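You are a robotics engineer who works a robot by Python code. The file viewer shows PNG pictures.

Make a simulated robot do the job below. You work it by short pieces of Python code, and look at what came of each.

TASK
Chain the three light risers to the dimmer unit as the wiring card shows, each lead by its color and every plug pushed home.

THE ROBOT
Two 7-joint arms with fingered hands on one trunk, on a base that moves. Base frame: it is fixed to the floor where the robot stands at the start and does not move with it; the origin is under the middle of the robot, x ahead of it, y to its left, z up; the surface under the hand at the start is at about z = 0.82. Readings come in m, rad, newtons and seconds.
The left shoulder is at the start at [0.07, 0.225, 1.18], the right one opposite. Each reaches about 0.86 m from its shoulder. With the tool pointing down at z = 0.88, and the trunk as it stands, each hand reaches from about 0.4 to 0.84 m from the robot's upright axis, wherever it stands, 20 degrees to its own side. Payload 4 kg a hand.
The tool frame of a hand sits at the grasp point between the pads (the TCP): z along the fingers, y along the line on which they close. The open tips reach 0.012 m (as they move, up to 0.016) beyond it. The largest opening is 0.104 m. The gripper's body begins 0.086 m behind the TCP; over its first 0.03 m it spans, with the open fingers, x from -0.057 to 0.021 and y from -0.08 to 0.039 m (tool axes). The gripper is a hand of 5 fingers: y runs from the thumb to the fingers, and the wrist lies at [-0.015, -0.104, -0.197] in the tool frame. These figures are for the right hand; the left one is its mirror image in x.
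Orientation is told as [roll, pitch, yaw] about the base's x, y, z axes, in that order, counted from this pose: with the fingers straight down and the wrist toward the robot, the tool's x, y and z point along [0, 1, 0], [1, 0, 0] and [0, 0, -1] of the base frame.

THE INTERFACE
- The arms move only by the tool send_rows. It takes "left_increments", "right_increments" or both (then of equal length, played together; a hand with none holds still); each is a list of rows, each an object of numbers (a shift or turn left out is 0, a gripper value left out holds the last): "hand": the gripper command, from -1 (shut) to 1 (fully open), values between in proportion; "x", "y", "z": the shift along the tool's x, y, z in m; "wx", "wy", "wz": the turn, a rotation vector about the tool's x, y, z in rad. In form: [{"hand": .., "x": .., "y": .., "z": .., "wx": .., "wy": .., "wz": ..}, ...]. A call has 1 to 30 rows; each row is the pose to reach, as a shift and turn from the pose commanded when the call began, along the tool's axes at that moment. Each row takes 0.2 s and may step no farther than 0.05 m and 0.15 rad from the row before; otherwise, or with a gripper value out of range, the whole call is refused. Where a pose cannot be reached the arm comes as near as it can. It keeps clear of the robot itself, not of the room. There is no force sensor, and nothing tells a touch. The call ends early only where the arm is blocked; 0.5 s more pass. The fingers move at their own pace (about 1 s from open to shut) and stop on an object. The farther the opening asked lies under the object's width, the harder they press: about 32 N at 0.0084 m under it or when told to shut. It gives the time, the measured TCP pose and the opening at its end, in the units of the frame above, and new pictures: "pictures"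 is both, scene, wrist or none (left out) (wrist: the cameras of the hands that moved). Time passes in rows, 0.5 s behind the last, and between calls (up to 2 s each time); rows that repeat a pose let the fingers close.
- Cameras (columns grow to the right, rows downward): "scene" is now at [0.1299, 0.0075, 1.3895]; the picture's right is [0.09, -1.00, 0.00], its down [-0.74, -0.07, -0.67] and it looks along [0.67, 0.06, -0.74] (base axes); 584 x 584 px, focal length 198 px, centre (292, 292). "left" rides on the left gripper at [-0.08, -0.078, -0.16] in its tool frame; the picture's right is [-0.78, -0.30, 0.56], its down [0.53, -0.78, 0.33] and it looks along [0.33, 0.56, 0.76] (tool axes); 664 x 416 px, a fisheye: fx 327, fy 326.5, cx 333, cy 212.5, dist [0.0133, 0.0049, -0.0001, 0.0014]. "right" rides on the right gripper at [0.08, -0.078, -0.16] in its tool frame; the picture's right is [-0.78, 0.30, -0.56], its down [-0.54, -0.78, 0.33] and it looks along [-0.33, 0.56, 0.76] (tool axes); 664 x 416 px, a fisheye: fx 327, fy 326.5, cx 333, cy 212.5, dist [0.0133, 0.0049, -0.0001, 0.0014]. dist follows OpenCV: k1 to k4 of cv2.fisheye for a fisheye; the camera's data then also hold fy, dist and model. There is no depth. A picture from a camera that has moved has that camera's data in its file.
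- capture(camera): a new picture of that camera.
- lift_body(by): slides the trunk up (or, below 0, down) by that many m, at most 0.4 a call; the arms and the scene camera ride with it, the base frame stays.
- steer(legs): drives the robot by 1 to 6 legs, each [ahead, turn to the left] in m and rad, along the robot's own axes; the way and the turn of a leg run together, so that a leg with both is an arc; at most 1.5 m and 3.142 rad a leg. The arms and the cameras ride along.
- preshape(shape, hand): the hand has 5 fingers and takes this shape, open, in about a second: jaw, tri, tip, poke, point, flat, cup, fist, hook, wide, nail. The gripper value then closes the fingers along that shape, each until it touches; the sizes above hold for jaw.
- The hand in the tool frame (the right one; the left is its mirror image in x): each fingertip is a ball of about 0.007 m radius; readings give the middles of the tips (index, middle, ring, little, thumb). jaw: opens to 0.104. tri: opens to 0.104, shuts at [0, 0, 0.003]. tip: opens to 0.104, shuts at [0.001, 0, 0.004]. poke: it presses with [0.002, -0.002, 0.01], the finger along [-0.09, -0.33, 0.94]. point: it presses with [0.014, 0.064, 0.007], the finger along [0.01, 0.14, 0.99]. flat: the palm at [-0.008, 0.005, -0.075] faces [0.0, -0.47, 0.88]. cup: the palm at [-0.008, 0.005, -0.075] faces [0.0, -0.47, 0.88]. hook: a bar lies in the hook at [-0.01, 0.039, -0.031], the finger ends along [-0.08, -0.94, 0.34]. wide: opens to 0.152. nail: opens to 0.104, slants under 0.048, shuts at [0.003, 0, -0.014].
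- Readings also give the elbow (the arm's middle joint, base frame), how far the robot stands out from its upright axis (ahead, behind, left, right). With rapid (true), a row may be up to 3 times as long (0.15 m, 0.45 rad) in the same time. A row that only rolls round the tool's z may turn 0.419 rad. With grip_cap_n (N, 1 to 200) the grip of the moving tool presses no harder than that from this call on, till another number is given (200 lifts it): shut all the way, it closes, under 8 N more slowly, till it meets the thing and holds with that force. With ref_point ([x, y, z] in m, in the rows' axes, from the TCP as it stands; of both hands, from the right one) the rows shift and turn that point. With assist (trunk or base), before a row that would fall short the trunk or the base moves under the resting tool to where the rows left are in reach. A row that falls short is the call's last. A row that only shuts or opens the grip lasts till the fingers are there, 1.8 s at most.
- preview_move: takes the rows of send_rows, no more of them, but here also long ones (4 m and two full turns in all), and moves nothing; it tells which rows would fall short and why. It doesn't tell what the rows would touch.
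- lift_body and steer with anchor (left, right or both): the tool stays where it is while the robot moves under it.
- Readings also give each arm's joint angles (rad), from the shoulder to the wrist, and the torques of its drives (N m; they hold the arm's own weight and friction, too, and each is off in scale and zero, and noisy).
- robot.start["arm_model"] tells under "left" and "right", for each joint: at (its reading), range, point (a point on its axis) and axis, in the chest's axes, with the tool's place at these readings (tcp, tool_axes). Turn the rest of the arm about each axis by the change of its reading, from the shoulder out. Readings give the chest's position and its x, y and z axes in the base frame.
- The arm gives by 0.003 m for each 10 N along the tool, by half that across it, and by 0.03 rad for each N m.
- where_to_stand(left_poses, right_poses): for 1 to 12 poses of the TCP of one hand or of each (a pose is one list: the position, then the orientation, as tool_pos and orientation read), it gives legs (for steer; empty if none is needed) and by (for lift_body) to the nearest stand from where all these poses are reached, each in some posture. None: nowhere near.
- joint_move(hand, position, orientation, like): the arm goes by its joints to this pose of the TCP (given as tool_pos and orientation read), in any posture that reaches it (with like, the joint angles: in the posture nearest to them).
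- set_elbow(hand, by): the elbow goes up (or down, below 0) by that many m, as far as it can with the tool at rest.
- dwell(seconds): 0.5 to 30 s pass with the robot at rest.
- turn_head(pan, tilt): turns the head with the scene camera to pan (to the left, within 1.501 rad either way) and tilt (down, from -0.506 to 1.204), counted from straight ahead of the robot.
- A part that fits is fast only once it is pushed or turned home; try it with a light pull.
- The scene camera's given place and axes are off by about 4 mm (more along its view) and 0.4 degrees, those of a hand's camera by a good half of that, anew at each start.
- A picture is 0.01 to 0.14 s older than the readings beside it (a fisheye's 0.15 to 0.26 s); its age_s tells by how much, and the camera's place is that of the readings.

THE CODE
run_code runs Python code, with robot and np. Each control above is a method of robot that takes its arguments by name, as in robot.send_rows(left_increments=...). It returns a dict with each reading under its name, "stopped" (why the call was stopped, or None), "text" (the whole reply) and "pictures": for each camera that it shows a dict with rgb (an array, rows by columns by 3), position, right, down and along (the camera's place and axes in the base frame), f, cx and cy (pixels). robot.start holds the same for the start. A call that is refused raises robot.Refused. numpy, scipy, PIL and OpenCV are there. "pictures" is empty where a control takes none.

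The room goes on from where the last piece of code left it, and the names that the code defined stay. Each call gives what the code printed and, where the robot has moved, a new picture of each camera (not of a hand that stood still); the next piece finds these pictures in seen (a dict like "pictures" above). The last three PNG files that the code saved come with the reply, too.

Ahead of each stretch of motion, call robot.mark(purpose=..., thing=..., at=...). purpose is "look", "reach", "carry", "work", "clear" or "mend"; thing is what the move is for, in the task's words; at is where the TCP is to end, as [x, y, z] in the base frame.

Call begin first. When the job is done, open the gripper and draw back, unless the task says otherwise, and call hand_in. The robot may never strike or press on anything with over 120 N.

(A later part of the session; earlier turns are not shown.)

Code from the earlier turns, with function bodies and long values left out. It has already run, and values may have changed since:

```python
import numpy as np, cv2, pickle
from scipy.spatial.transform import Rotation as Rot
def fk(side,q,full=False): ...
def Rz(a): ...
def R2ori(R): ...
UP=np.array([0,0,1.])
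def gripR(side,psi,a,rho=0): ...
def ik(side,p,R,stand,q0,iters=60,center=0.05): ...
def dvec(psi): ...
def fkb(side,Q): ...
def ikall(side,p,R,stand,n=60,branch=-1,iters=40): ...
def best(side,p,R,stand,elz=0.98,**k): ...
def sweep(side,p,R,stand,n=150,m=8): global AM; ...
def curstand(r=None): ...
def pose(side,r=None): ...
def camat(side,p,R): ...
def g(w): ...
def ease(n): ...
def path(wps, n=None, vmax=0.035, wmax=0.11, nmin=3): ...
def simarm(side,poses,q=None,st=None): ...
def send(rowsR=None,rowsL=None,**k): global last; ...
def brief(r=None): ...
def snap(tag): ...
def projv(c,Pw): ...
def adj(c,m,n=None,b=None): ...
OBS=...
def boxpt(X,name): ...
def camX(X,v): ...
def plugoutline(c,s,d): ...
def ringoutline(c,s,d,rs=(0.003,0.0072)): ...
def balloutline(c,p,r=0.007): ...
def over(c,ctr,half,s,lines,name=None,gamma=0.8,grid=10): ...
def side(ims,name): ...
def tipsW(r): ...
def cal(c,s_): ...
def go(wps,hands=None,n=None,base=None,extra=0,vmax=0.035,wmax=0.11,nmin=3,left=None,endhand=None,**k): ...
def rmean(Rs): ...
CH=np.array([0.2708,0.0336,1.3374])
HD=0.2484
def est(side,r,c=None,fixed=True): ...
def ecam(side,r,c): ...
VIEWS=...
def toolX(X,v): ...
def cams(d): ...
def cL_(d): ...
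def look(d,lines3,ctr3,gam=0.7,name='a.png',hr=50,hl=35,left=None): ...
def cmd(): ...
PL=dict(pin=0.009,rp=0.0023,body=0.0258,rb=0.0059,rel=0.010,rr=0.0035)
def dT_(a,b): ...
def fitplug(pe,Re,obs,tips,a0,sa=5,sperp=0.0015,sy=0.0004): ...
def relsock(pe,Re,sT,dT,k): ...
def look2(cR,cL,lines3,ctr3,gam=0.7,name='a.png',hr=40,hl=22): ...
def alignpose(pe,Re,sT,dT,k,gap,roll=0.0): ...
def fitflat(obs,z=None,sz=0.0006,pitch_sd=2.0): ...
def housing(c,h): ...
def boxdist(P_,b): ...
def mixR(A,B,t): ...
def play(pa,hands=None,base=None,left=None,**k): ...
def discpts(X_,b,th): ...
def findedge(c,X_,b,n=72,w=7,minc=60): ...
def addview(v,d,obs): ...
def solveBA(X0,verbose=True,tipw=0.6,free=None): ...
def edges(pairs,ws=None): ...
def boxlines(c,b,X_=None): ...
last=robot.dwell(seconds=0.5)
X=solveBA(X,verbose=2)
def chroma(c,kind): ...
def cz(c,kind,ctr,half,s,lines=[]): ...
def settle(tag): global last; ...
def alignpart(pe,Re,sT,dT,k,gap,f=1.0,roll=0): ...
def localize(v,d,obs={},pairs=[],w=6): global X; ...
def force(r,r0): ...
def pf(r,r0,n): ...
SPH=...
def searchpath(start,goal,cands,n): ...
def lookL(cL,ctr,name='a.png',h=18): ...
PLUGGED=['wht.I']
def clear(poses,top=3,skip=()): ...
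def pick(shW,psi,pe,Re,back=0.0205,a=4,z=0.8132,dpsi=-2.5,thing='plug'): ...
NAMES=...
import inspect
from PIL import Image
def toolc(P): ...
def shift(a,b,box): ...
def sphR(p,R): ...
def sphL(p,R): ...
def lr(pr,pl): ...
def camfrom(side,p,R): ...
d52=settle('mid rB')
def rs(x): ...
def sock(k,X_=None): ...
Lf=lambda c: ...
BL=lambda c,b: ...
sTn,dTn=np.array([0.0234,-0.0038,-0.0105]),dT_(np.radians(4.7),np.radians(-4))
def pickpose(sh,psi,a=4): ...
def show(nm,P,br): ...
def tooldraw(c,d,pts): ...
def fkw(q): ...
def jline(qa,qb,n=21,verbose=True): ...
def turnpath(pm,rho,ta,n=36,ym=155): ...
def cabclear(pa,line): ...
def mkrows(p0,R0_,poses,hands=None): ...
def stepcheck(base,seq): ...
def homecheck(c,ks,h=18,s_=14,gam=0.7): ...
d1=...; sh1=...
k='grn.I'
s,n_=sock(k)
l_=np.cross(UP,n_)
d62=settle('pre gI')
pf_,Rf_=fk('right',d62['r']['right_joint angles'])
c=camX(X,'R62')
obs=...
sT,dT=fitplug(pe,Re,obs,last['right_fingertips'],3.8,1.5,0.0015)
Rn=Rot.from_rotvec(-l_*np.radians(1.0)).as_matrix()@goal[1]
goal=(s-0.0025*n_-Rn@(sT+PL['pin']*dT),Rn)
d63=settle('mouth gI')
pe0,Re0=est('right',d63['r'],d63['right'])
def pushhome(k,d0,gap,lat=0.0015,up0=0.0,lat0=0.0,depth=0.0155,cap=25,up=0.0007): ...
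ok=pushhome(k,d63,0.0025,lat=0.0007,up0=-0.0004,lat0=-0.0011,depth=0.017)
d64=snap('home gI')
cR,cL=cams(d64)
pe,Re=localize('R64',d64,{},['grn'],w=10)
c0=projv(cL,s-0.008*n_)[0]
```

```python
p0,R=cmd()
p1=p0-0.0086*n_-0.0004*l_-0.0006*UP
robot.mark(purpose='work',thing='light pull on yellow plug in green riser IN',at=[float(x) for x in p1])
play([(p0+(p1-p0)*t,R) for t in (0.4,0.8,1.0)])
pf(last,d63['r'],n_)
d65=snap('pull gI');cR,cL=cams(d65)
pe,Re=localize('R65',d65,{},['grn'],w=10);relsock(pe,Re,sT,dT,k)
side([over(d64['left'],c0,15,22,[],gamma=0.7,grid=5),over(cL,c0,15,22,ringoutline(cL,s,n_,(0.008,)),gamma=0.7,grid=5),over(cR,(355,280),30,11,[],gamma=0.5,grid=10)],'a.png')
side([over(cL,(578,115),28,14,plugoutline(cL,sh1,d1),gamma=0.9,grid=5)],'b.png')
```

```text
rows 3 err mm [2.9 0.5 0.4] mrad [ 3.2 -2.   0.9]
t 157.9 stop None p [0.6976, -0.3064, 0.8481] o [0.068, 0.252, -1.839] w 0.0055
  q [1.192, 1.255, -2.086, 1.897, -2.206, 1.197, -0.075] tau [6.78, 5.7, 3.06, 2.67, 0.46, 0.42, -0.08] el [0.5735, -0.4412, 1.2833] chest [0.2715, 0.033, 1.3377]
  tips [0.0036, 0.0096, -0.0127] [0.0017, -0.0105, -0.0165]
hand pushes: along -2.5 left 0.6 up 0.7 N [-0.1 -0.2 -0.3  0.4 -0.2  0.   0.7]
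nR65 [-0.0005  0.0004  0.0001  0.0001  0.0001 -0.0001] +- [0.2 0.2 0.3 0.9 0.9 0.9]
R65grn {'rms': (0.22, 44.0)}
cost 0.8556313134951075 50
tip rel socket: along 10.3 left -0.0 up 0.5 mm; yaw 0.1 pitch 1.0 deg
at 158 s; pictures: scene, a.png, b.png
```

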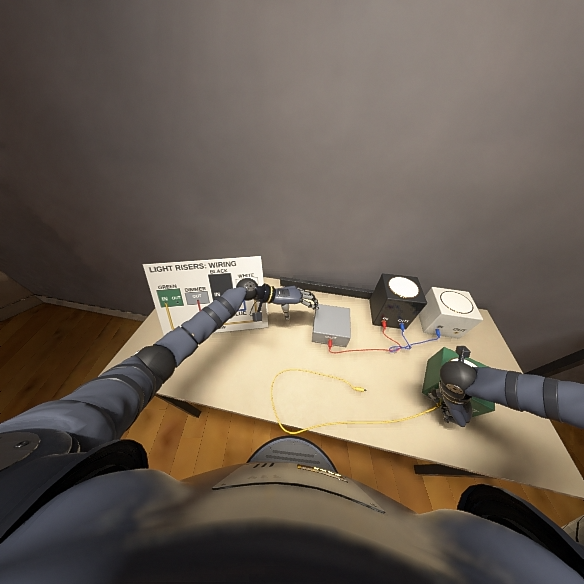

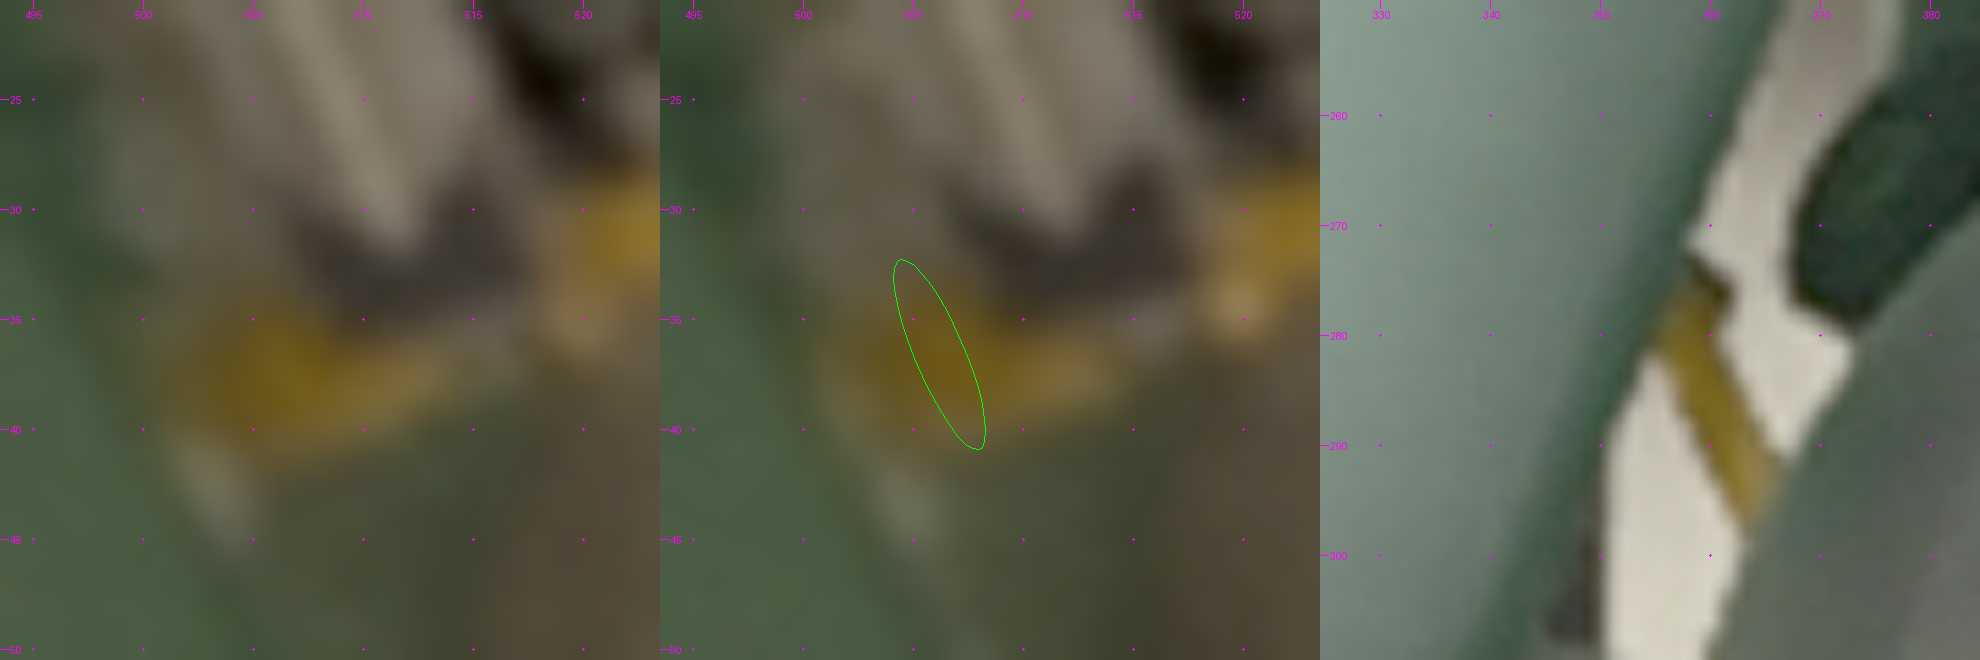

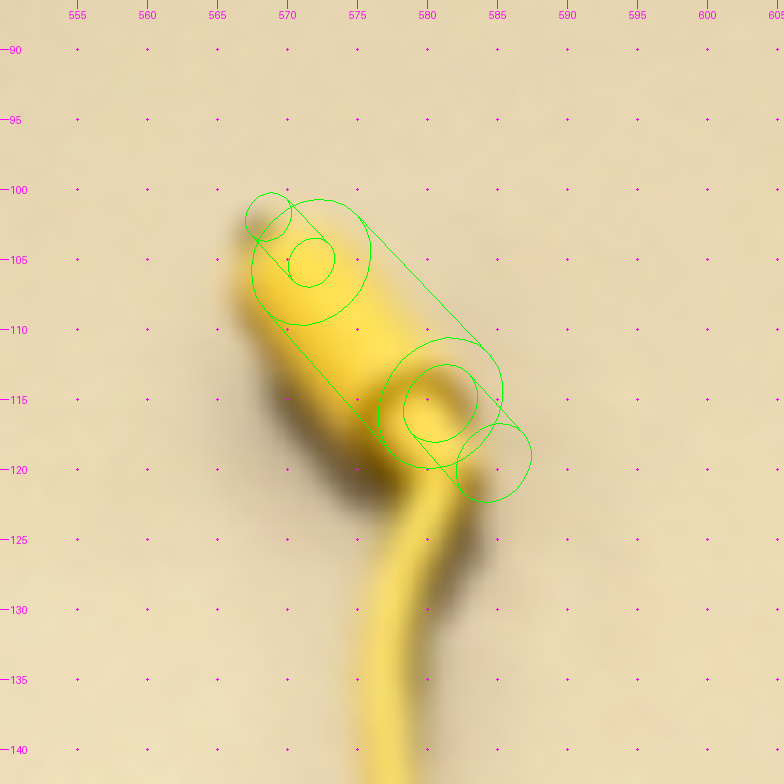

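```python
PLUGGED.append('grn.I') if 'grn.I' not in PLUGGED else None
sh1,psi1,d1=fitflat([(cL,'tip',(567.7,102.8),0.8),(cL,'front',(570.5,106),0.7),(cL,'rear',(579.2,116.8),0.6),(cL,'tail',(582,120.5),1.0)],sz=0.0003,pitch_sd=0.7)
Y1=pickpose(sh1,psi1)
p0,R0c=cmd();pr=p0+0.0015*n_
up1=(pr-0.024*R0c[:,2]-0.005*n_,R0c)
goal=(Y1[0]+0.014*UP,Y1[1])
cands=[[(up1[0]-bx*n_+dz*UP+dl*l_,mixR(R0c,Y1[1],t)),(Y1[0]+np.array([0,-0.025,0.048]),mixR(R0c,Y1[1],0.9))] for bx in (0.015,0.03) for dz in (0.012,0.025) for dl in (0.01,0.04) for t in (0.08,0.2)]
pa=searchpath(up1,goal,cands,14)
print(clear(pa,4),stepcheck(up1,pa),np.round(simarm('right',[up1]+pa)[-1][0],2))
t=robot.preview_move(right_increments=mkrows(p0,R0c,[up1]+pa))['text'][:100];print(t)
assert 'every row is in reach' in t
robot.mark(purpose='clear',thing='yellow plug in green riser IN',at=[float(x) for x in up1[0]])
play([(pr,R0c),(pr,R0c),(pr+0.45*(up1[0]-pr),R0c),up1],hands=[g(0.03)]*4)
robot.mark(purpose='reach',thing='yellow lead, second plug',at=[float(x) for x in Y1[0]])
hands=[None]*len(pa);hands[5]=g(0.022)
play(pa,hands=hands)
d66=settle('above y1')
cR,cL=cams(d66);pe,Re=est('right',d66['r'],d66['right'])
side([over(cR,projv(cR,sh1-0.013*d1)[0],48,9,plugoutline(cR,sh1,d1),gamma=0.7,grid=10)]+homecheck(cL,['grn.I'],h=18,s_=20),'a.png')
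Image.fromarray(d66['left']['rgb']).resize((1328,832),Image.LANCZOS).save('b.png')
```

```text
shoulder [ 0.6678 -0.0927  0.8283] yaw,pitch [-79.9444   0.0525] res [ 0.1  0.1  0.1  0.3 -0.4 -0.5  0.4  0.4  0.   0.1]
('grn.I', (0.0205, 'itip')) [array([ 0.6757, -0.2984,  0.8829]), array([ 0.6619, -0.0953,  0.8612])]
[('grn.I', (0.0205, 'itip')), ('grn', (0.0245, 'mcp')), ('table', (0.0255, 'rng')), ('dim', (0.0729, 'wrist2'))] (np.float64(0.111), np.float64(0.025), np.float64(1.19)) [ 1.    0.61 -1.74  1.46 -1.48  1.44  0.98]
every row is in reach
right fingertips at the last pose, as now bent (base frame): [[0.653, -0.073, 
rows 4 err mm [-0.1 -0.7  0.4] mrad [2.8 0.1 1.4]
t 159.1 stop None p [0.6881, -0.3121, 0.8713] o [0.066, 0.251, -1.839] w 0.0301
  q [1.223, 1.325, -2.07, 1.974, -2.204, 1.248, -0.099] tau [7.83, 5.45, 3.89, 1.87, 0.06, 0.43, -0.04] el [0.5574, -0.4519, 1.296] chest [0.2714, 0.0328, 1.3365]
  tips [0.0016, 0.0231, -0.0138] [0.002, -0.0227, -0.0153]
rows 14 err mm [2.3 0.6 0.2] mrad [ 2.9 -0.6  0.7]
t 163.1 stop None p [0.6642, -0.0697, 0.8274] o [0.067, 0.001, -3.009] w 0.0221
  q [1.047, 0.599, -1.81, 1.454, -1.436, 1.405, 0.963] tau [14.05, 2.61, 4.59, 1.93, 0.75, 0.48, -0.05] el [0.6722, -0.2732, 1.1923] chest [0.2711, 0.034, 1.3396]
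  tips [0.0013, 0.0184, -0.0143] [0.0025, -0.0188, -0.0144]
at 164 s; pictures: scene, right, a.png, b.png
```

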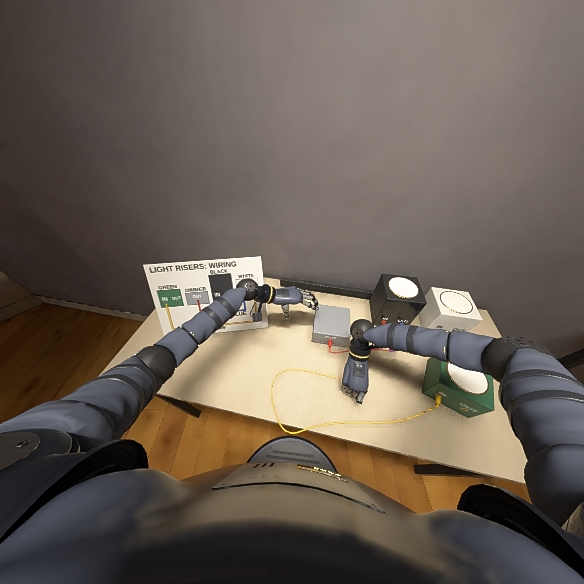

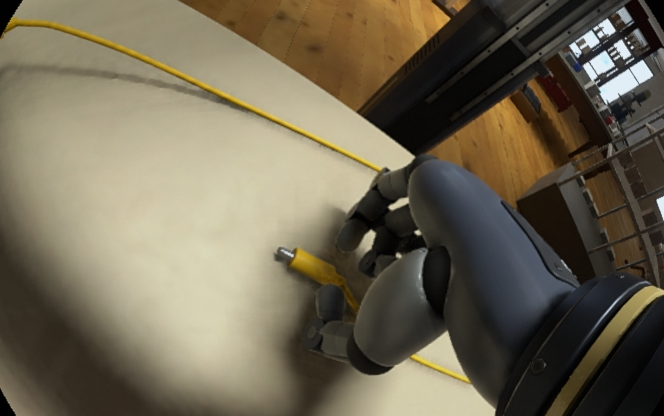

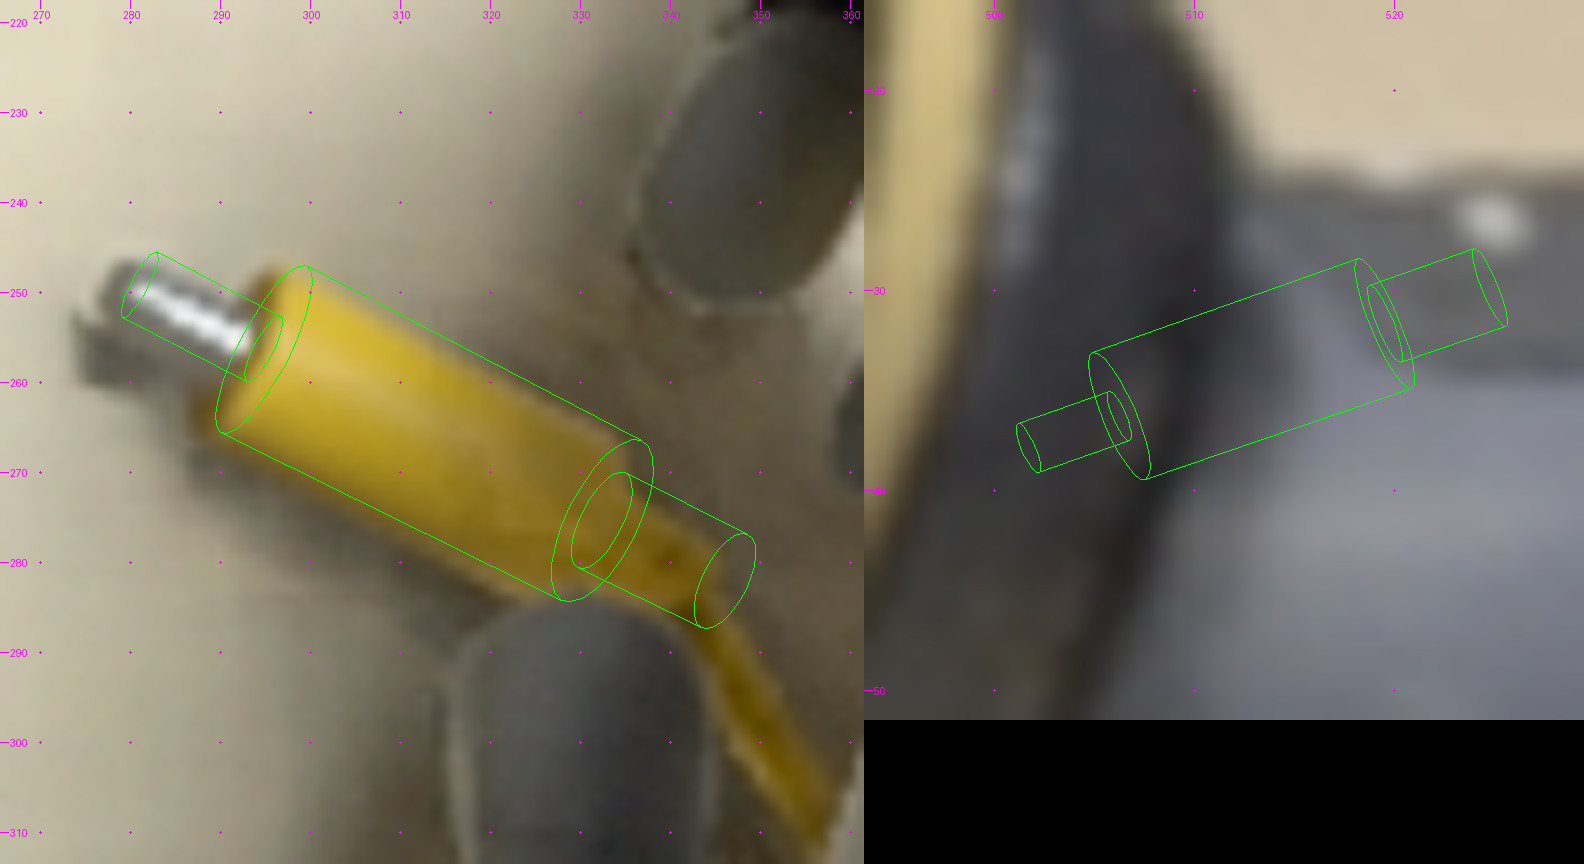

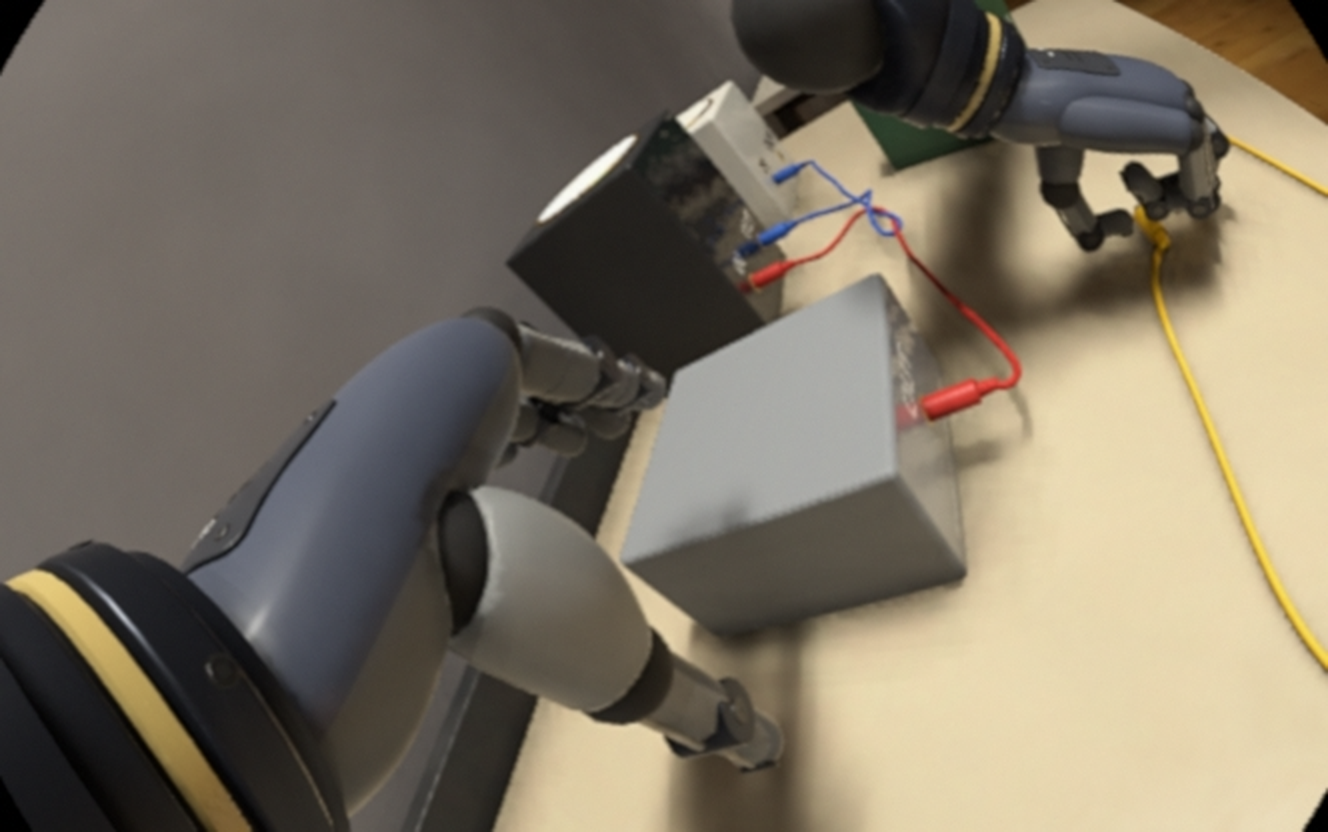

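```python
sh1,psi1,d1=fitflat([(cR,'tip',(277,248.7),0.7),(cR,'front',(292,256.2),0.5),(cR,'rear',(329.7,275),0.8),(cR,'tail',(343,282),1.0)],sz=0.0003,pitch_sd=0.7)
print(pe,pose('right')[0],Rz(HD)@fk('right',last['right_joint angles'])[0]+CH)
robot.mark(purpose='reach',thing='yellow lead, second plug',at=[float(x) for x in Y1[0]])
pg,Rg=pick(sh1,psi1,pe,Re,z=0.8127)
tips=np.array(last['right_fingertips']);wd=np.linalg.norm(tips[0]-tips[4]);print(wd)
k='wht.O';s,n_=sock(k);l_=np.cross(UP,n_)
if 0.0205<wd<0.025:
    robot.mark(purpose='carry',thing='yellow plug to white riser OUT',at=[float(x) for x in s-0.022*n_-0.013*UP])
    play([(pg+UP*z,Rg) for z in (0.005,0.011,0.016)],grip_cap_n=18)
d67=settle('lift y1')
cR,cL=cams(d67)
pe,Re=est('right',d67['r'],d67['right'])
look2(cR,cL,lambda c:plugoutline(c,pe+Re@sTn,Re@dTn),pe+Re@(sTn-0.013*dTn),hr=45,hl=24,gam=0.7)
```

```text
shoulder [ 0.6689 -0.0943  0.8283] yaw,pitch [-79.7948  -0.004 ] res [ 1.   0.3 -0.8 -0.3 -0.2  0.1  0.3 -0.1  0.  -0. ]
[ 0.6639 -0.0702  0.8274] [ 0.6641 -0.0695  0.8275] [ 0.6632 -0.0705  0.8264]
clear [('table', (0.011, 'rng')), ('dim', (0.0619, 'wrist2')), ('dim.S', (0.083, 'ring'))]
rows 9 err mm [-0.9  0.9  0.9] mrad [ 2.9 -0.6  0.1]
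t 166.4 stop None p [0.662, -0.0711, 0.8136] o [0.067, 0.001, -3.007] w 0.008
  q [1.025, 0.585, -1.815, 1.417, -1.445, 1.386, 0.942] tau [13.75, 3.1, 4.4, 2.19, 0.66, 0.42, 0.0] el [0.6707, -0.2677, 1.1848] chest [0.2712, 0.0341, 1.3396]
  tips [0.0041, 0.0099, -0.0139] [0.0026, -0.0128, -0.0162]
0.022865476159485507
rows 3 err mm [0.2 0.4 1.4] mrad [ 4.9 -0.3  0.1]
t 167.4 stop None p [0.6631, -0.0716, 0.8301] o [0.065, 0.001, -3.007] w 0.0054
  q [1.049, 0.607, -1.808, 1.47, -1.438, 1.407, 0.969] tau [13.93, 3.43, 4.52, 2.17, 0.73, 0.48, 0.0] el [0.6745, -0.2774, 1.1926] chest [0.2711, 0.0341, 1.3396]
  tips [0.0046, 0.0092, -0.014] [0.0023, -0.0124, -0.0163]
at 168 s; pictures: scene, right, a.png
```

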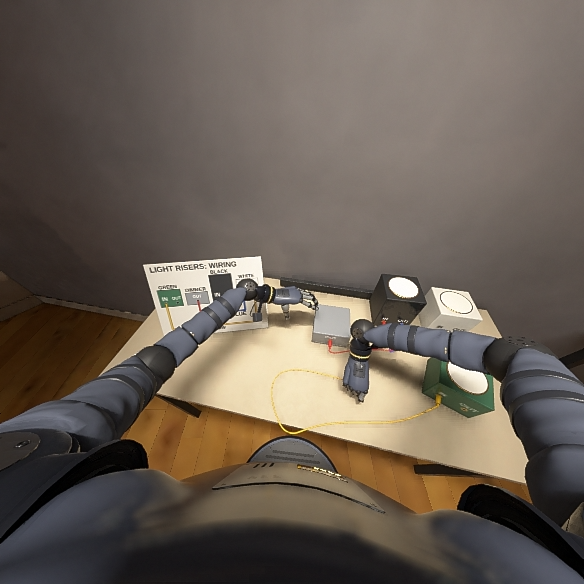

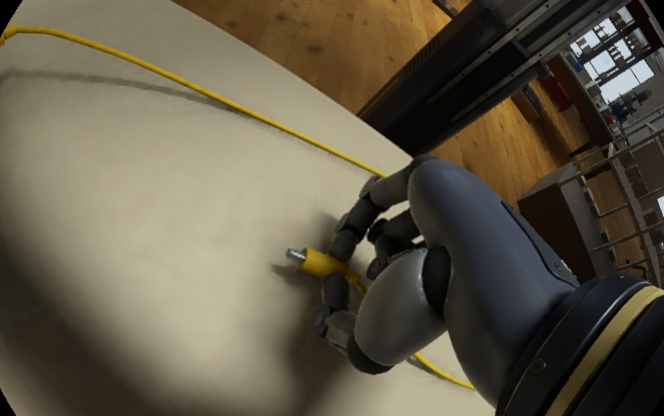

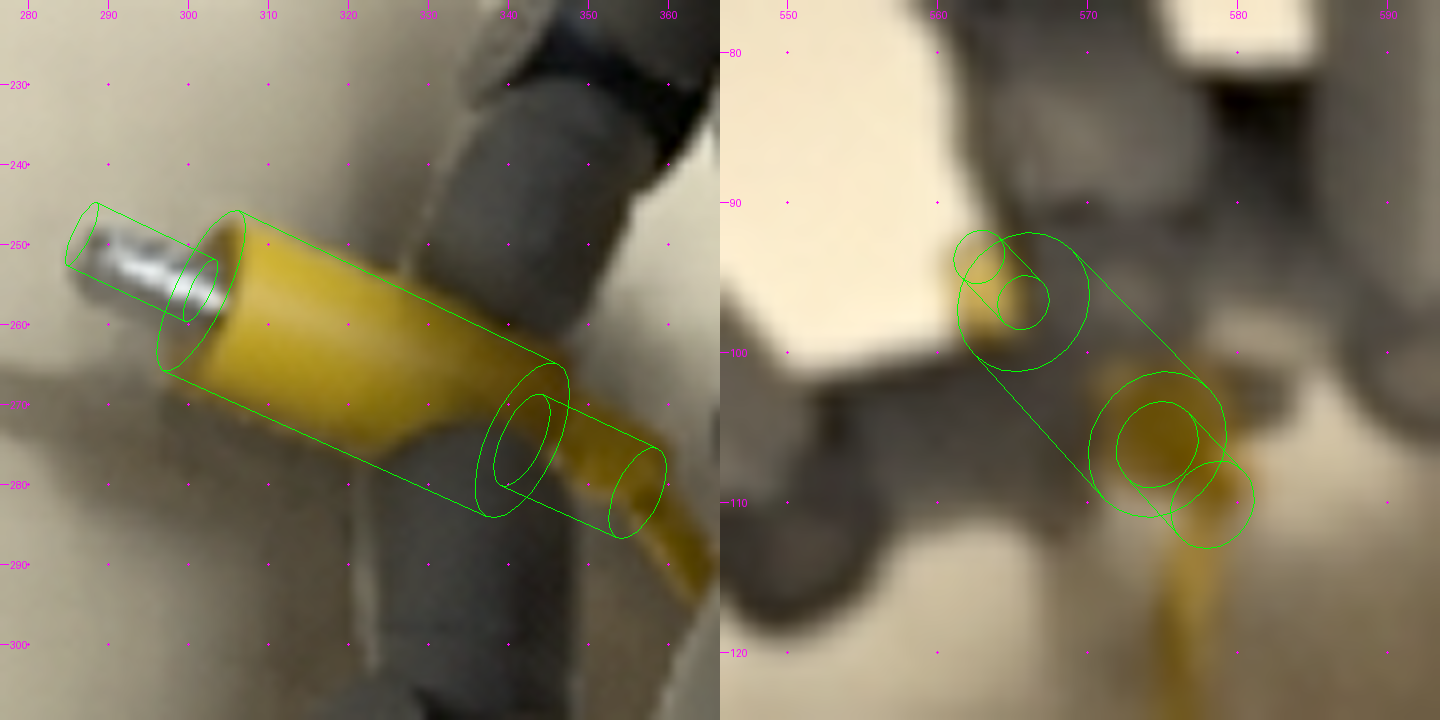

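```python
obs=[(cR,'tip',(286.2,252),0.7),(cR,'front',(301.5,257.5),0.5),(cR,'rear',(344,272.5),1.0),(cR,'tail',(357,277.5),1.0),(cL,'rear',(575,104.3),1.0),(cL,'tail',(578,108),1.2)]
sT,dT=fitplug(pe,Re,obs,last['right_fingertips'],4.2,2.5,0.0015)
look2(cR,cL,lambda c:plugoutline(c,pe+Re@sT,Re@dT),pe+Re@(sT-0.013*dT),hr=45,hl=24,gam=0.7)
st=curstand()
for roll in (-8,-4,0,4,8,12):
    po=[alignpose(pe,Re,sT,dT,k,gp,roll) for gp in (0.02,-0.011,-0.019)]
    mid=(np.array([0.85,-0.26,0.92]),mixR(Re,po[0][1],0.7))
    pa=path([(pe,Re),mid,po[0]],n=20)+po[1:]
    sim=simarm('right',pa)
    t=robot.preview_move(right_increments=mkrows(pe,Re,pa))['text'].split('right fingertips')[0][:260]
    print(roll,np.round(R2ori(po[0][1]),2),clear(po[:2],4),np.round(sim[-2][0],2),round(sim[-1][0][3],2),round(sim[-1][1],4),t)
```

```text
shoulder [ 0.0237 -0.0055 -0.0123] pitch,yaw [ 4.4792 -9.7965] sd [0.37 0.46 0.92] [1.6 0.9] res [-0.1 -0.2  0.2 -0.1 -0.9 -0.4  0.9 -0.3 -0.2  0.1  1.  -0.  -1.   0.8
  0.1] grip behind 0.0208 off [-0.0002 -0.0004  0.0012]
-8 [ 0.1  -0.13 -1.6 ] [('wht', (0.0011, 'ring')), ('blk', (0.014, 'wrist')), ('wht.I', (0.0158, 'tip')), ('grn', (0.0341, 'palm'))] [ 1.04  0.46 -1.92  0.12 -1.95  1.04 -1.16] 0.33 0.0132 right hand would fall short: row 22 (row 22: the arm is stretched; short by 0.009 m and 0.0 rad; the last pose is in reach with the trunk moved by -0.15 m; with assist the robot looks for a place from which the rows are in reach)

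-4 [ 0.09 -0.06 -1.6 ] [('wht', (0.0012, 'thb')), ('wht.I', (0.0161, 'tip')), ('blk', (0.0265, 'wrist')), ('grn', (0.037, 'palm'))] [ 1.05  0.48 -1.88  0.12 -1.9   1.02 -1.24] 0.33 0.0127 right hand would fall short: row 22 (row 22: the arm is stretched; short by 0.008 m and 0.0 rad; the last pose is in reach with the trunk moved by -0.15 m; with assist the robot looks for a place from which the rows are in reach)

0 [ 0.08  0.01 -1.6 ] [('wht', (0.0012, 'thb')), ('wht.I', (0.0169, 'tip')), ('blk', (0.0396, 'wrist')), ('grn', (0.0398, 'palm'))] [ 1.05  0.5  -1.84  0.12 -1.84  1.01 -1.31] 0.34 0.0136 right hand would fall short: row 22 (row 22: the arm is stretched; short by 0.009 m and 0.0 rad; the last pose is in reach with the trunk moved by -0.15 m; with assist the robot looks for a place from which the rows are in reach)

4 [ 0.07  0.07 -1.6 ] [('wht', (0.0012, 'thb')), ('wht.I', (0.0179, 'tip')), ('grn', (0.0425, 'palm')), ('table', (0.0434, 'rng'))] [ 1.05  0.49 -1.8   0.07 -1.77  1.   -1.41] 0.37 0.0154 right hand would fall short: row 22 (row 22: the arm is stretched; short by 0.011 m and 0.0 rad; the last pose is in reach with the trunk moved by -0.05 m; with assist the robot looks for a place from which the rows are in reach)

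8 [ 0.05  0.14 -1.6 ] [('wht', (0.0012, 'thb')), ('wht.I', (0.0194, 'tip')), ('table', (0.0419, 'rng')), ('grn', (0.0444, 'palm'))] [ 1.08  0.6  -1.81  0.24 -1.73  1.02 -1.38] 0.03 0.0151 right hand would fall short: row 21, 22 (row 21: the arm is stretched; short by 0.006 m and 0.0 rad; the last pose is in reach with the trunk moved by -0.05 m; with assist the robot looks for a place from which the rows are in reach)

12 [ 0.04  0.21 -1.6 ] [('wht', (0.0012, 'thb')), ('wht.I', (0.0211, 'tip')), ('table', (0.0403, 'rng')), ('grn', (0.0462, 'palm'))] [ 1.09  0.66 -1.81  0.33 -1.67  1.02 -1.4 ] 0.03 0.0187 right hand would fall short: row 21, 22 (row 21: the arm is stretched; short by 0.01 m and 0.0 rad; the last pose is in reach with the trunk moved by -0.05 m; with assist the robot looks for a place from which the rows are in reach)
at 168 s; pictures: scene, a.png
```

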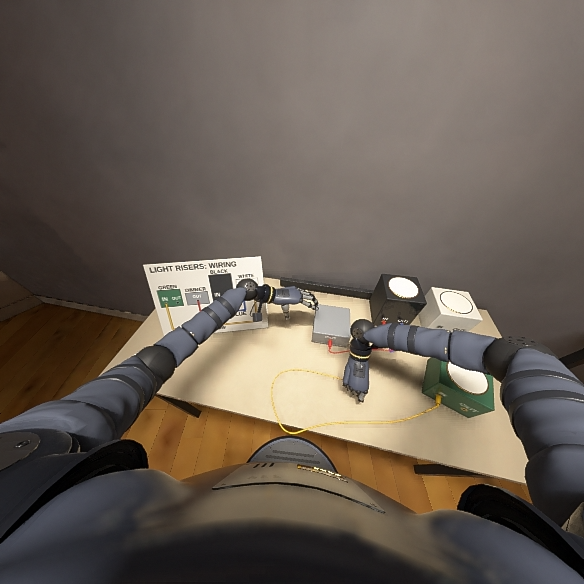

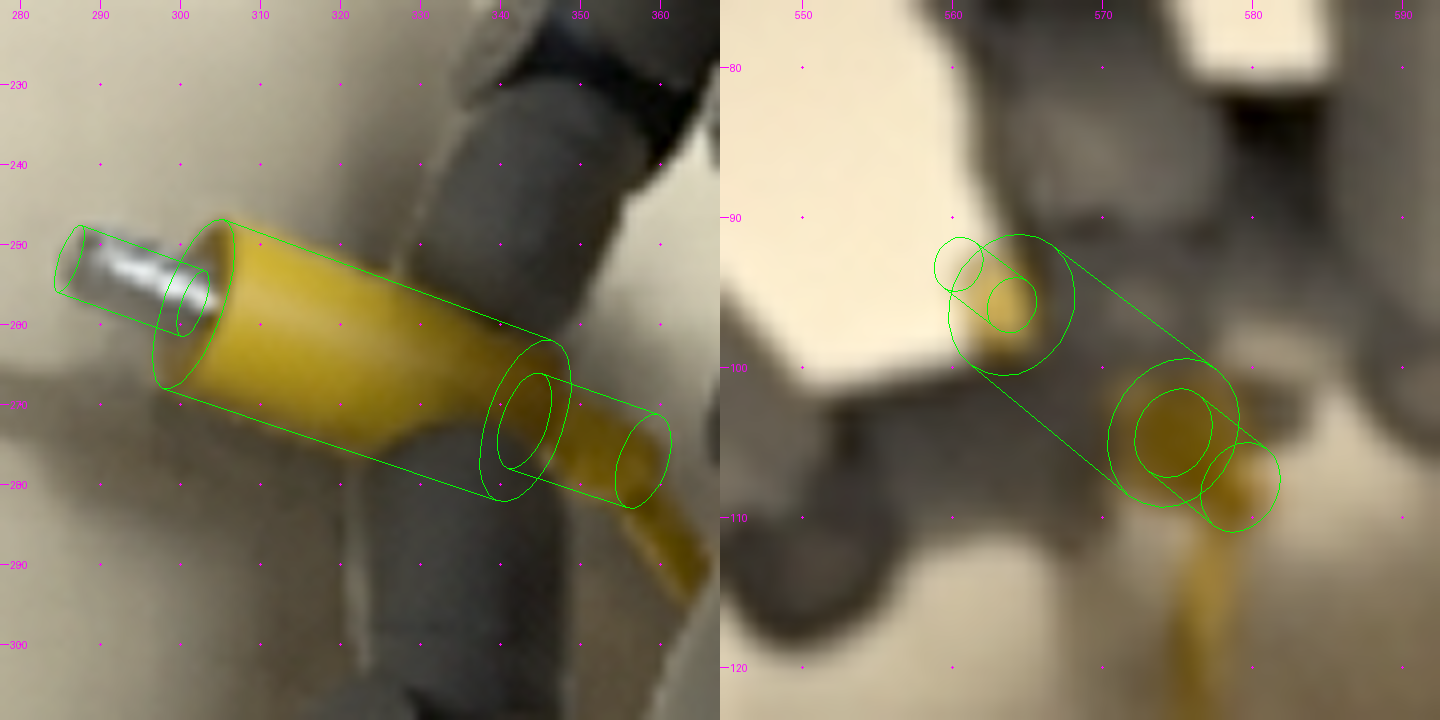

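```python
def skew(P,pitch,yaw,gap,k=k):
    s,n=sock(k);l=np.cross(UP,n)
    Rn=Rot.from_rotvec(UP*np.radians(yaw)).as_matrix()@Rot.from_rotvec(-l*np.radians(pitch)).as_matrix()@P[1]
    return s-gap*n-Rn@(sT+PL['pin']*dT),Rn
print('shoulder',fkw(np.array(last['right_joint angles']))[2][:3].round(3))
q0=np.array([1.03,0.67,-1.55,0.6,-2.0,1.06,-1.23])
for roll in (0,6):
  P=alignpose(pe,Re,sT,dT,k,0,roll)
  for pit,yw in ((0,0),(2,3),(3,4),(5,7)):
    out=[]
    for dz in (0,-0.05,-0.1,-0.15):
        q,e,m,el=ik('right',*skew(P,pit,yw,-0.019),(st[0],st[1],st[2],st[3]+dz),q0,iters=60,center=0.0)
        out.append((dz,round(q[3],2),round(e,3),round(el[2],2)))
    print(roll,pit,yw,clear([skew(P,pit,yw,-0.012)],2),out)
print({kk:last[kk] for kk in last if 'stand' in kk or 'out' in kk or 'ahead' in kk})
```

```text
shoulder [[ 0.377 -0.099  1.34 ]
 [ 0.394 -0.167  1.34 ]
 [ 0.476 -0.204  1.299]]
0 0 0 [('wht', (0.0002, 'thb')), ('wht.I', (0.0169, 'tip'))] [(0, np.float64(0.05), np.float64(0.01), np.float64(1.18)), (-0.05, np.float64(0.52), np.float64(0.0), np.float64(1.18)), (-0.1, np.float64(0.74), np.float64(0.0), np.float64(1.16)), (-0.15, np.float64(0.88), np.float64(0.0), np.float64(1.13))]
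0 2 3 [('wht', (0.0045, 'thb')), ('wht.I', (0.0181, 'tip'))] [(0, np.float64(0.12), np.float64(0.001), np.float64(1.19)), (-0.05, np.float64(0.64), np.float64(0.0), np.float64(1.18)), (-0.1, np.float64(0.83), np.float64(0.0), np.float64(1.16)), (-0.15, np.float64(0.95), np.float64(0.0), np.float64(1.14))]
0 3 4 [('wht', (0.0062, 'thb')), ('wht.I', (0.0185, 'tip'))] [(0, np.float64(0.3), np.float64(0.0), np.float64(1.19)), (-0.05, np.float64(0.68), np.float64(0.0), np.float64(1.18)), (-0.1, np.float64(0.86), np.float64(0.0), np.float64(1.16)), (-0.15, np.float64(0.98), np.float64(0.0), np.float64(1.14))]
0 5 7 [('wht', (0.008, 'mcp')), ('wht.I', (0.0199, 'tip'))] [(0, np.float64(0.46), np.float64(0.0), np.float64(1.2)), (-0.05, np.float64(0.75), np.float64(0.0), np.float64(1.19)), (-0.1, np.float64(0.92), np.float64(0.0), np.float64(1.16)), (-0.15, np.float64(1.04), np.float64(0.0), np.float64(1.14))]
6 0 0 [('wht', (0.0002, 'thb')), ('wht.I', (0.0186, 'tip'))] [(0, np.float64(0.03), np.float64(0.013), np.float64(1.19)), (-0.05, np.float64(0.46), np.float64(0.0), np.float64(1.18)), (-0.1, np.float64(0.7), np.float64(0.0), np.float64(1.16)), (-0.15, np.float64(0.83), np.float64(0.0), np.float64(1.13))]
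6 2 3 [('wht', (0.0042, 'thb')), ('wht.I', (0.0197, 'tip'))] [(0, np.float64(0.19), np.float64(0.004), np.float64(1.19)), (-0.05, np.float64(0.59), np.float64(0.0), np.float64(1.18)), (-0.1, np.float64(0.78), np.float64(0.0), np.float64(1.16)), (-0.15, np.float64(0.9), np.float64(0.0), np.float64(1.14))]
6 3 4 [('wht', (0.0059, 'thb')), ('wht.I', (0.0201, 'tip'))] [(0, np.float64(0.12), np.float64(0.001), np.float64(1.19)), (-0.05, np.float64(0.63), np.float64(0.0), np.float64(1.18)), (-0.1, np.float64(0.81), np.float64(0.0), np.float64(1.16)), (-0.15, np.float64(0.93), np.float64(0.0), np.float64(1.14))]
6 5 7 [('wht', (0.007, 'mcp')), ('wht.I', (0.0214, 'tip'))] [(0, np.float64(0.38), np.float64(0.0), np.float64(1.2)), (-0.05, np.float64(0.7), np.float64(0.0), np.float64(1.19)), (-0.1, np.float64(0.87), np.float64(0.0), np.float64(1.16)), (-0.15, np.float64(0.99), np.float64(0.0), np.float64(1.14))]
{'stands out': [0.627, 0.27, 0.417, 0.472]}
at 168 s; pictures: none, as the robot has not moved
```

```python
robot.mark(purpose='carry',thing='yellow plug to white riser OUT (trunk lower for reach)',at=[float(x) for x in s-0.022*n_-0.013*UP])
last=robot.lift_body(by=-0.08,anchor='both');brief()
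print(pose('left')[0],last['left_joint angles'],last['left_elbow'])
d68=snap('trunk low')
CH_old=CH.copy();print(CH,last['chest position'])
ims=[over(cams(d)[0],projv(cams(d)[0],s)[0],14,16,ringoutline(cams(d)[0],s,n_,(0.003,0.008)),gamma=1.2,grid=5) for d in (d52,)]
for v in VIEWS:
    if v[0]=='R':
        c=camX(X,v);uv=projv(c,s)[0]
        if (s-c['position'])@n_>0.03 and 10<uv[0]<654 and 10<uv[1]<406: print(v,np.round(uv,1),OBS[v].get('wht.O'),round(np.linalg.norm(s-c['position']),2))
side(ims,'a.png')
```

```text
t 169.9 stop None p [0.6618, -0.0727, 0.8301] o [0.075, 0.002, -3.007] w 0.0054
  q [1.175, 0.702, -1.77, 1.682, -1.379, 1.506, 1.091] tau [13.83, 2.55, 5.08, 1.94, 0.8, 0.4, 0.0] el [0.6769, -0.2995, 1.1523] chest [0.2715, 0.0333, 1.2596]
  tips [0.0046, 0.0092, -0.014] [0.0027, -0.0121, -0.0161]
[0.82   0.1814 0.9501] [0.742, 0.452, -0.791, 1.45, 1.597, -0.949, -0.922] [0.459, 0.4486, 1.0417]
[0.2708 0.0336 1.3374] [0.2715, 0.0333, 1.2596]
R0 [402.7 143.6] (402.6, 143.6) 0.77
R1 [379.8 347.8] None 0.78
R2 [373.9  68.1] (374, 68) 0.46
R7 [390.4  18.5] (390.3, 18.5) 0.42
R9 [357.2  78.2] (357.2, 78.3) 0.33
R13 [339.   83.2] None 0.34
R15 [445.2  75.4] (444.9, 75.6) 0.39
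R17 [465.3  59. ] (465.3, 59) 0.38
at 170 s; pictures: scene, a.png
```

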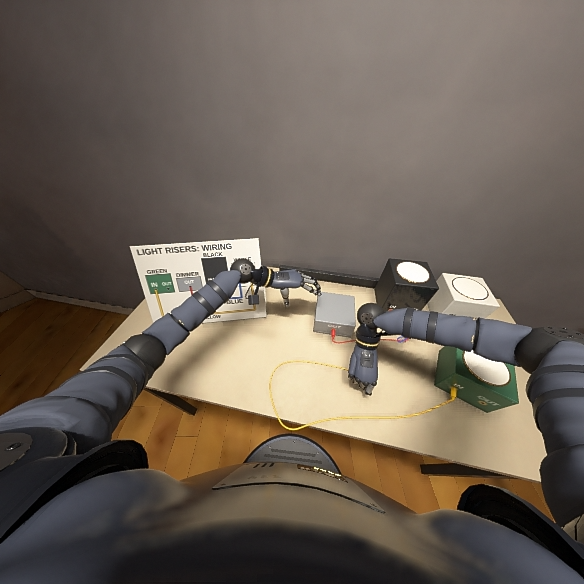

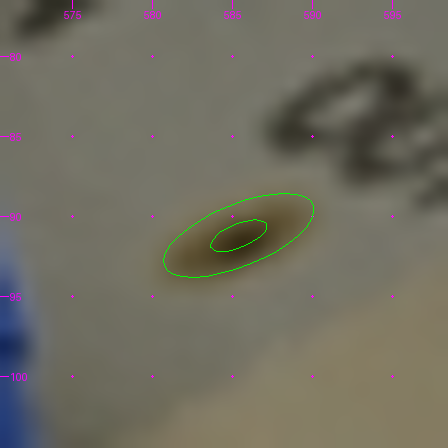

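```python
CH=np.array([0.2708,0.0336,1.2576]);st=curstand();print(st)
pe,Re=est('right',d68['r'],d68['right'])
segs=[((0.757,0.048,0.86),(0.845,-0.17,0.855)),((0.917,-0.142,0.86),(0.85,-0.2,0.865)),((0.835,-0.17,0.85),(0.87,-0.24,0.865)),((0.87,-0.24,0.865),(0.93,-0.211,0.86)),((0.87,-0.24,0.865),(0.935,-0.345,0.858))]
cab=np.vstack([np.linspace(a,b,14) for a,b in segs])
P=alignpose(pe,Re,sT,dT,k,0,4)
goal=skew(P,2,3,0.02)
print(np.round(goal[0],3),clear([goal],4),cabclear([goal],cab))
bestp=None
for w1p in ((0.72,-0.15,0.885),(0.73,-0.14,0.895)):
 for w2p in ((0.84,-0.235,0.905),(0.86,-0.24,0.905),(0.85,-0.25,0.92)):
  for w3p in ((0.915,-0.32,0.90),(0.925,-0.33,0.90),(0.92,-0.35,0.905)):
   for w4p in ((0.935,-0.405,0.88),(0.93,-0.41,0.885)):
    for t2,t3 in ((0.4,0.7),(0.55,0.85),(0.7,0.95)):
        wps=[(np.array(w1p),mixR(Re,goal[1],t2*0.35)),(np.array(w2p),mixR(Re,goal[1],t2)),(np.array(w3p),mixR(Re,goal[1],t3)),(np.array(w4p),goal[1])]
        pa=path([(pe,Re)]+wps+[goal],n=26)
        c=[t for t in clear(pa[:-1],5) if t[0]!='table'][0];cc=cabclear(pa,cab)
        L=sum(np.linalg.norm(pa[i+1][0]-pa[i][0]) for i in range(len(pa)-1));sc=min(c[1][0],cc,0.025)-0.03*L
        if bestp is None or sc>bestp[0]: bestp=(sc,c,cc,(w1p,w2p,w3p,w4p,t2,t3),pa)
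print(bestp[:4]);pa=bestp[4];print(clear(pa,6),stepcheck((pe,Re),pa))
for x,(p,R) in list(zip(simarm('right',pa),pa))[::3]: print(np.round(p,3),np.round(x[0],2),round(x[2],2),np.round(x[3],2),clear([(p,R)],1),cabclear([(p,R)],cab))
print(robot.preview_move(right_increments=mkrows(pe,Re,pa+[skew(P,3,4,-0.022)]))['text'][:200])
```

```text
(0.2715, 0.0333, np.float64(0.24844691339071057), 1.2596)
[ 0.944 -0.418  0.846] [('wht.I', (0.0198, 'tip')), ('wht', (0.0363, 'thb')), ('grn', (0.0394, 'palm')), ('table', (0.0411, 'rng'))] 0.032
(np.float64(-0.012375739830360343), ('grn', (0.0025, 'lit')), np.float64(0.032), ((0.73, -0.14, 0.895), (0.85, -0.25, 0.92), (0.92, -0.35, 0.905), (0.935, -0.405, 0.88), 0.7, 0.95))
[('grn', (0.0025, 'lit')), ('wht.I', (0.0198, 'tip')), ('table', (0.0346, 'rng')), ('wht', (0.0363, 'thb')), ('blk', (0.0637, 'thb')), ('dim', (0.0769, 'ring'))] (np.float64(0.086), np.float64(0.027), np.float64(1.46))
[ 0.668 -0.078  0.837] [ 1.19  0.71 -1.77  1.69 -1.38  1.53  1.06] 0.48 [ 0.68 -0.3   1.16] [('table', (0.0346, 'rng'))] 0.084
[ 0.695 -0.105  0.868] [ 1.29  0.76 -1.79  1.71 -1.37  1.63  0.91] 0.38 [ 0.68 -0.31  1.18] [('table', (0.0657, 'rng'))] 0.077
[ 0.731 -0.141  0.895] [ 1.4   0.81 -1.85  1.69 -1.41  1.72  0.67] 0.29 [ 0.68 -0.33  1.21] [('table', (0.0932, 'rng'))] 0.078
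[ 0.774 -0.179  0.909] [ 1.49  0.84 -1.92  1.65 -1.52  1.76  0.36] 0.25 [ 0.68 -0.34  1.23] [('grn', (0.0732, 'idx'))] 0.078
[ 0.82  -0.219  0.918] [ 1.56  0.88 -2.    1.6  -1.66  1.73  0.02] 0.28 [ 0.67 -0.35  1.25] [('grn', (0.044, 'idx'))] 0.064
[ 0.868 -0.271  0.919] [ 1.59  0.94 -2.04  1.51 -1.82  1.63 -0.34] 0.38 [ 0.66 -0.36  1.25] [('grn', (0.0132, 'idx'))] 0.063
[ 0.913 -0.334  0.909] [ 1.56  1.   -2.03  1.37 -1.96  1.45 -0.7 ] 0.53 [ 0.65 -0.38  1.25] [('grn', (0.0042, 'lit'))] 0.057
[ 0.931 -0.393  0.889] [ 1.48  1.05 -2.    1.22 -2.01  1.29 -0.92] 0.56 [ 0.64 -0.39  1.24] [('grn', (0.0356, 'lit'))] 0.049
[ 0.942 -0.416  0.856] [ 1.37  1.01 -1.96  1.07 -2.    1.18 -1.  ] 0.61 [ 0.64 -0.38  1.21] [('wht.I', (0.0221, 'tip'))] 0.035
every row is in reach
right fingertips at the last pose, as now bent (base frame): [[0.989, -0.422, 0.858], [0.97, -0.415, 0.902], [0.953, -0.415, 0.906], [0.941, -0.415, 0.91], [0.987, -0.402, 0.861]
at 170 s; pictures: scene
```

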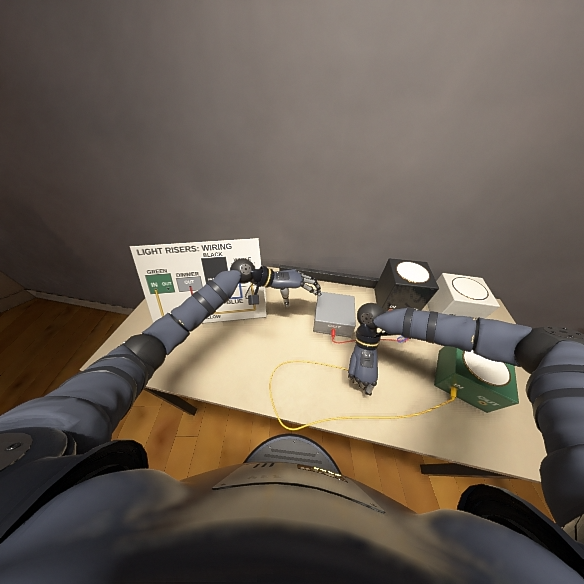

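```python
if SPH[-1][0]!='pip': SPH.append(('pip',np.array([0.005,0.045,-0.03]),0.009))
import itertools
bestp=None
for w1p,w2p,w3p,w4p,(t2,t3) in itertools.product([(0.73,-0.135,0.895)],[(0.85,-0.225,0.925),(0.865,-0.235,0.935),(0.85,-0.24,0.945)],[(0.925,-0.325,0.925),(0.93,-0.33,0.935),(0.935,-0.32,0.92),(0.92,-0.33,0.945)],[(0.938,-0.405,0.89),(0.936,-0.405,0.90)],[(0.45,0.75),(0.6,0.88),(0.7,0.95)]):
    wps=[(np.array(w1p),mixR(Re,goal[1],t2*0.35)),(np.array(w2p),mixR(Re,goal[1],t2)),(np.array(w3p),mixR(Re,goal[1],t3)),(np.array(w4p),goal[1])]
    pf_=path([(pe,Re)]+wps+[goal],n=45)
    c=[t for t in clear(pf_,5) if t[0] not in('table','wht.I')][0]
    L=sum(np.linalg.norm(pf_[i+1][0]-pf_[i][0]) for i in range(len(pf_)-1));sc=min(c[1][0],0.025)-0.1*L
    if bestp is None or sc>bestp[0]: bestp=(sc,c,(w1p,w2p,w3p,w4p,t2,t3),wps)
print(bestp[:3]);pa=path([(pe,Re)]+bestp[3]+[goal],n=25);print(clear(pa,6),cabclear(pa,cab),stepcheck((pe,Re),pa))
for x,(p,R) in list(zip(simarm('right',pa),pa))[::3]: print(np.round(p,3),np.round(x[0],2),round(x[2],2),np.round(x[3],2),clear([(p,R)],1))
print(robot.preview_move(right_increments=mkrows(pe,Re,pa+[skew(P,3,4,-0.022)]))['text'][:100])
```

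```text
(np.float64(-0.028510776135839924), ('grn', (0.0298, 'lit')), ((0.73, -0.135, 0.895), (0.85, -0.24, 0.945), (0.93, -0.33, 0.935), (0.938, -0.405, 0.89), 0.7, 0.95))
[('wht.I', (0.0198, 'tip')), ('grn', (0.0306, 'lit')), ('table', (0.0342, 'pip')), ('wht', (0.0363, 'thb')), ('blk', (0.0492, 'thb')), ('dim', (0.0767, 'ring'))] 0.032 (np.float64(0.095), np.float64(0.032), np.float64(1.46))
[ 0.669 -0.079  0.837] [ 1.2   0.71 -1.77  1.69 -1.38  1.53  1.06] 0.48 [ 0.68 -0.3   1.16] [('table', (0.0342, 'pip'))]
[ 0.699 -0.107  0.87 ] [ 1.29  0.76 -1.8   1.7  -1.38  1.64  0.89] 0.37 [ 0.68 -0.31  1.19] [('table', (0.0664, 'pip'))]
[ 0.74  -0.144  0.901] [ 1.42  0.8  -1.85  1.69 -1.43  1.74  0.62] 0.27 [ 0.68 -0.33  1.22] [('table', (0.0974, 'pip'))]
[ 0.787 -0.183  0.928] [ 1.54  0.84 -1.94  1.66 -1.53  1.78  0.28] 0.22 [ 0.68 -0.34  1.25] [('grn', (0.0631, 'pip'))]
[ 0.838 -0.228  0.944] [ 1.63  0.89 -2.01  1.6  -1.69  1.75 -0.11] 0.26 [ 0.67 -0.35  1.26] [('grn', (0.042, 'pip'))]
[ 0.903 -0.288  0.942] [ 1.64  0.94 -2.04  1.43 -1.86  1.59 -0.55] 0.41 [ 0.66 -0.36  1.26] [('grn', (0.0314, 'rng'))]
[ 0.933 -0.356  0.927] [ 1.59  1.02 -2.03  1.31 -1.97  1.41 -0.85] 0.54 [ 0.64 -0.39  1.25] [('grn', (0.0364, 'lit'))]
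[ 0.939 -0.407  0.887] [ 1.47  1.05 -2.    1.17 -2.    1.25 -0.98] 0.57 [ 0.64 -0.39  1.23] [('wht.I', (0.039, 'tip'))]
[ 0.944 -0.418  0.846] [ 1.34  0.98 -1.95  1.02 -1.99  1.15 -1.01] 0.61 [ 0.64 -0.38  1.21] [('wht.I', (0.0198, 'tip'))]
every row is in reach
right fingertips at the last pose, as now bent (base frame): [[0.989, -0.422,
at 170 s; pictures: scene
```

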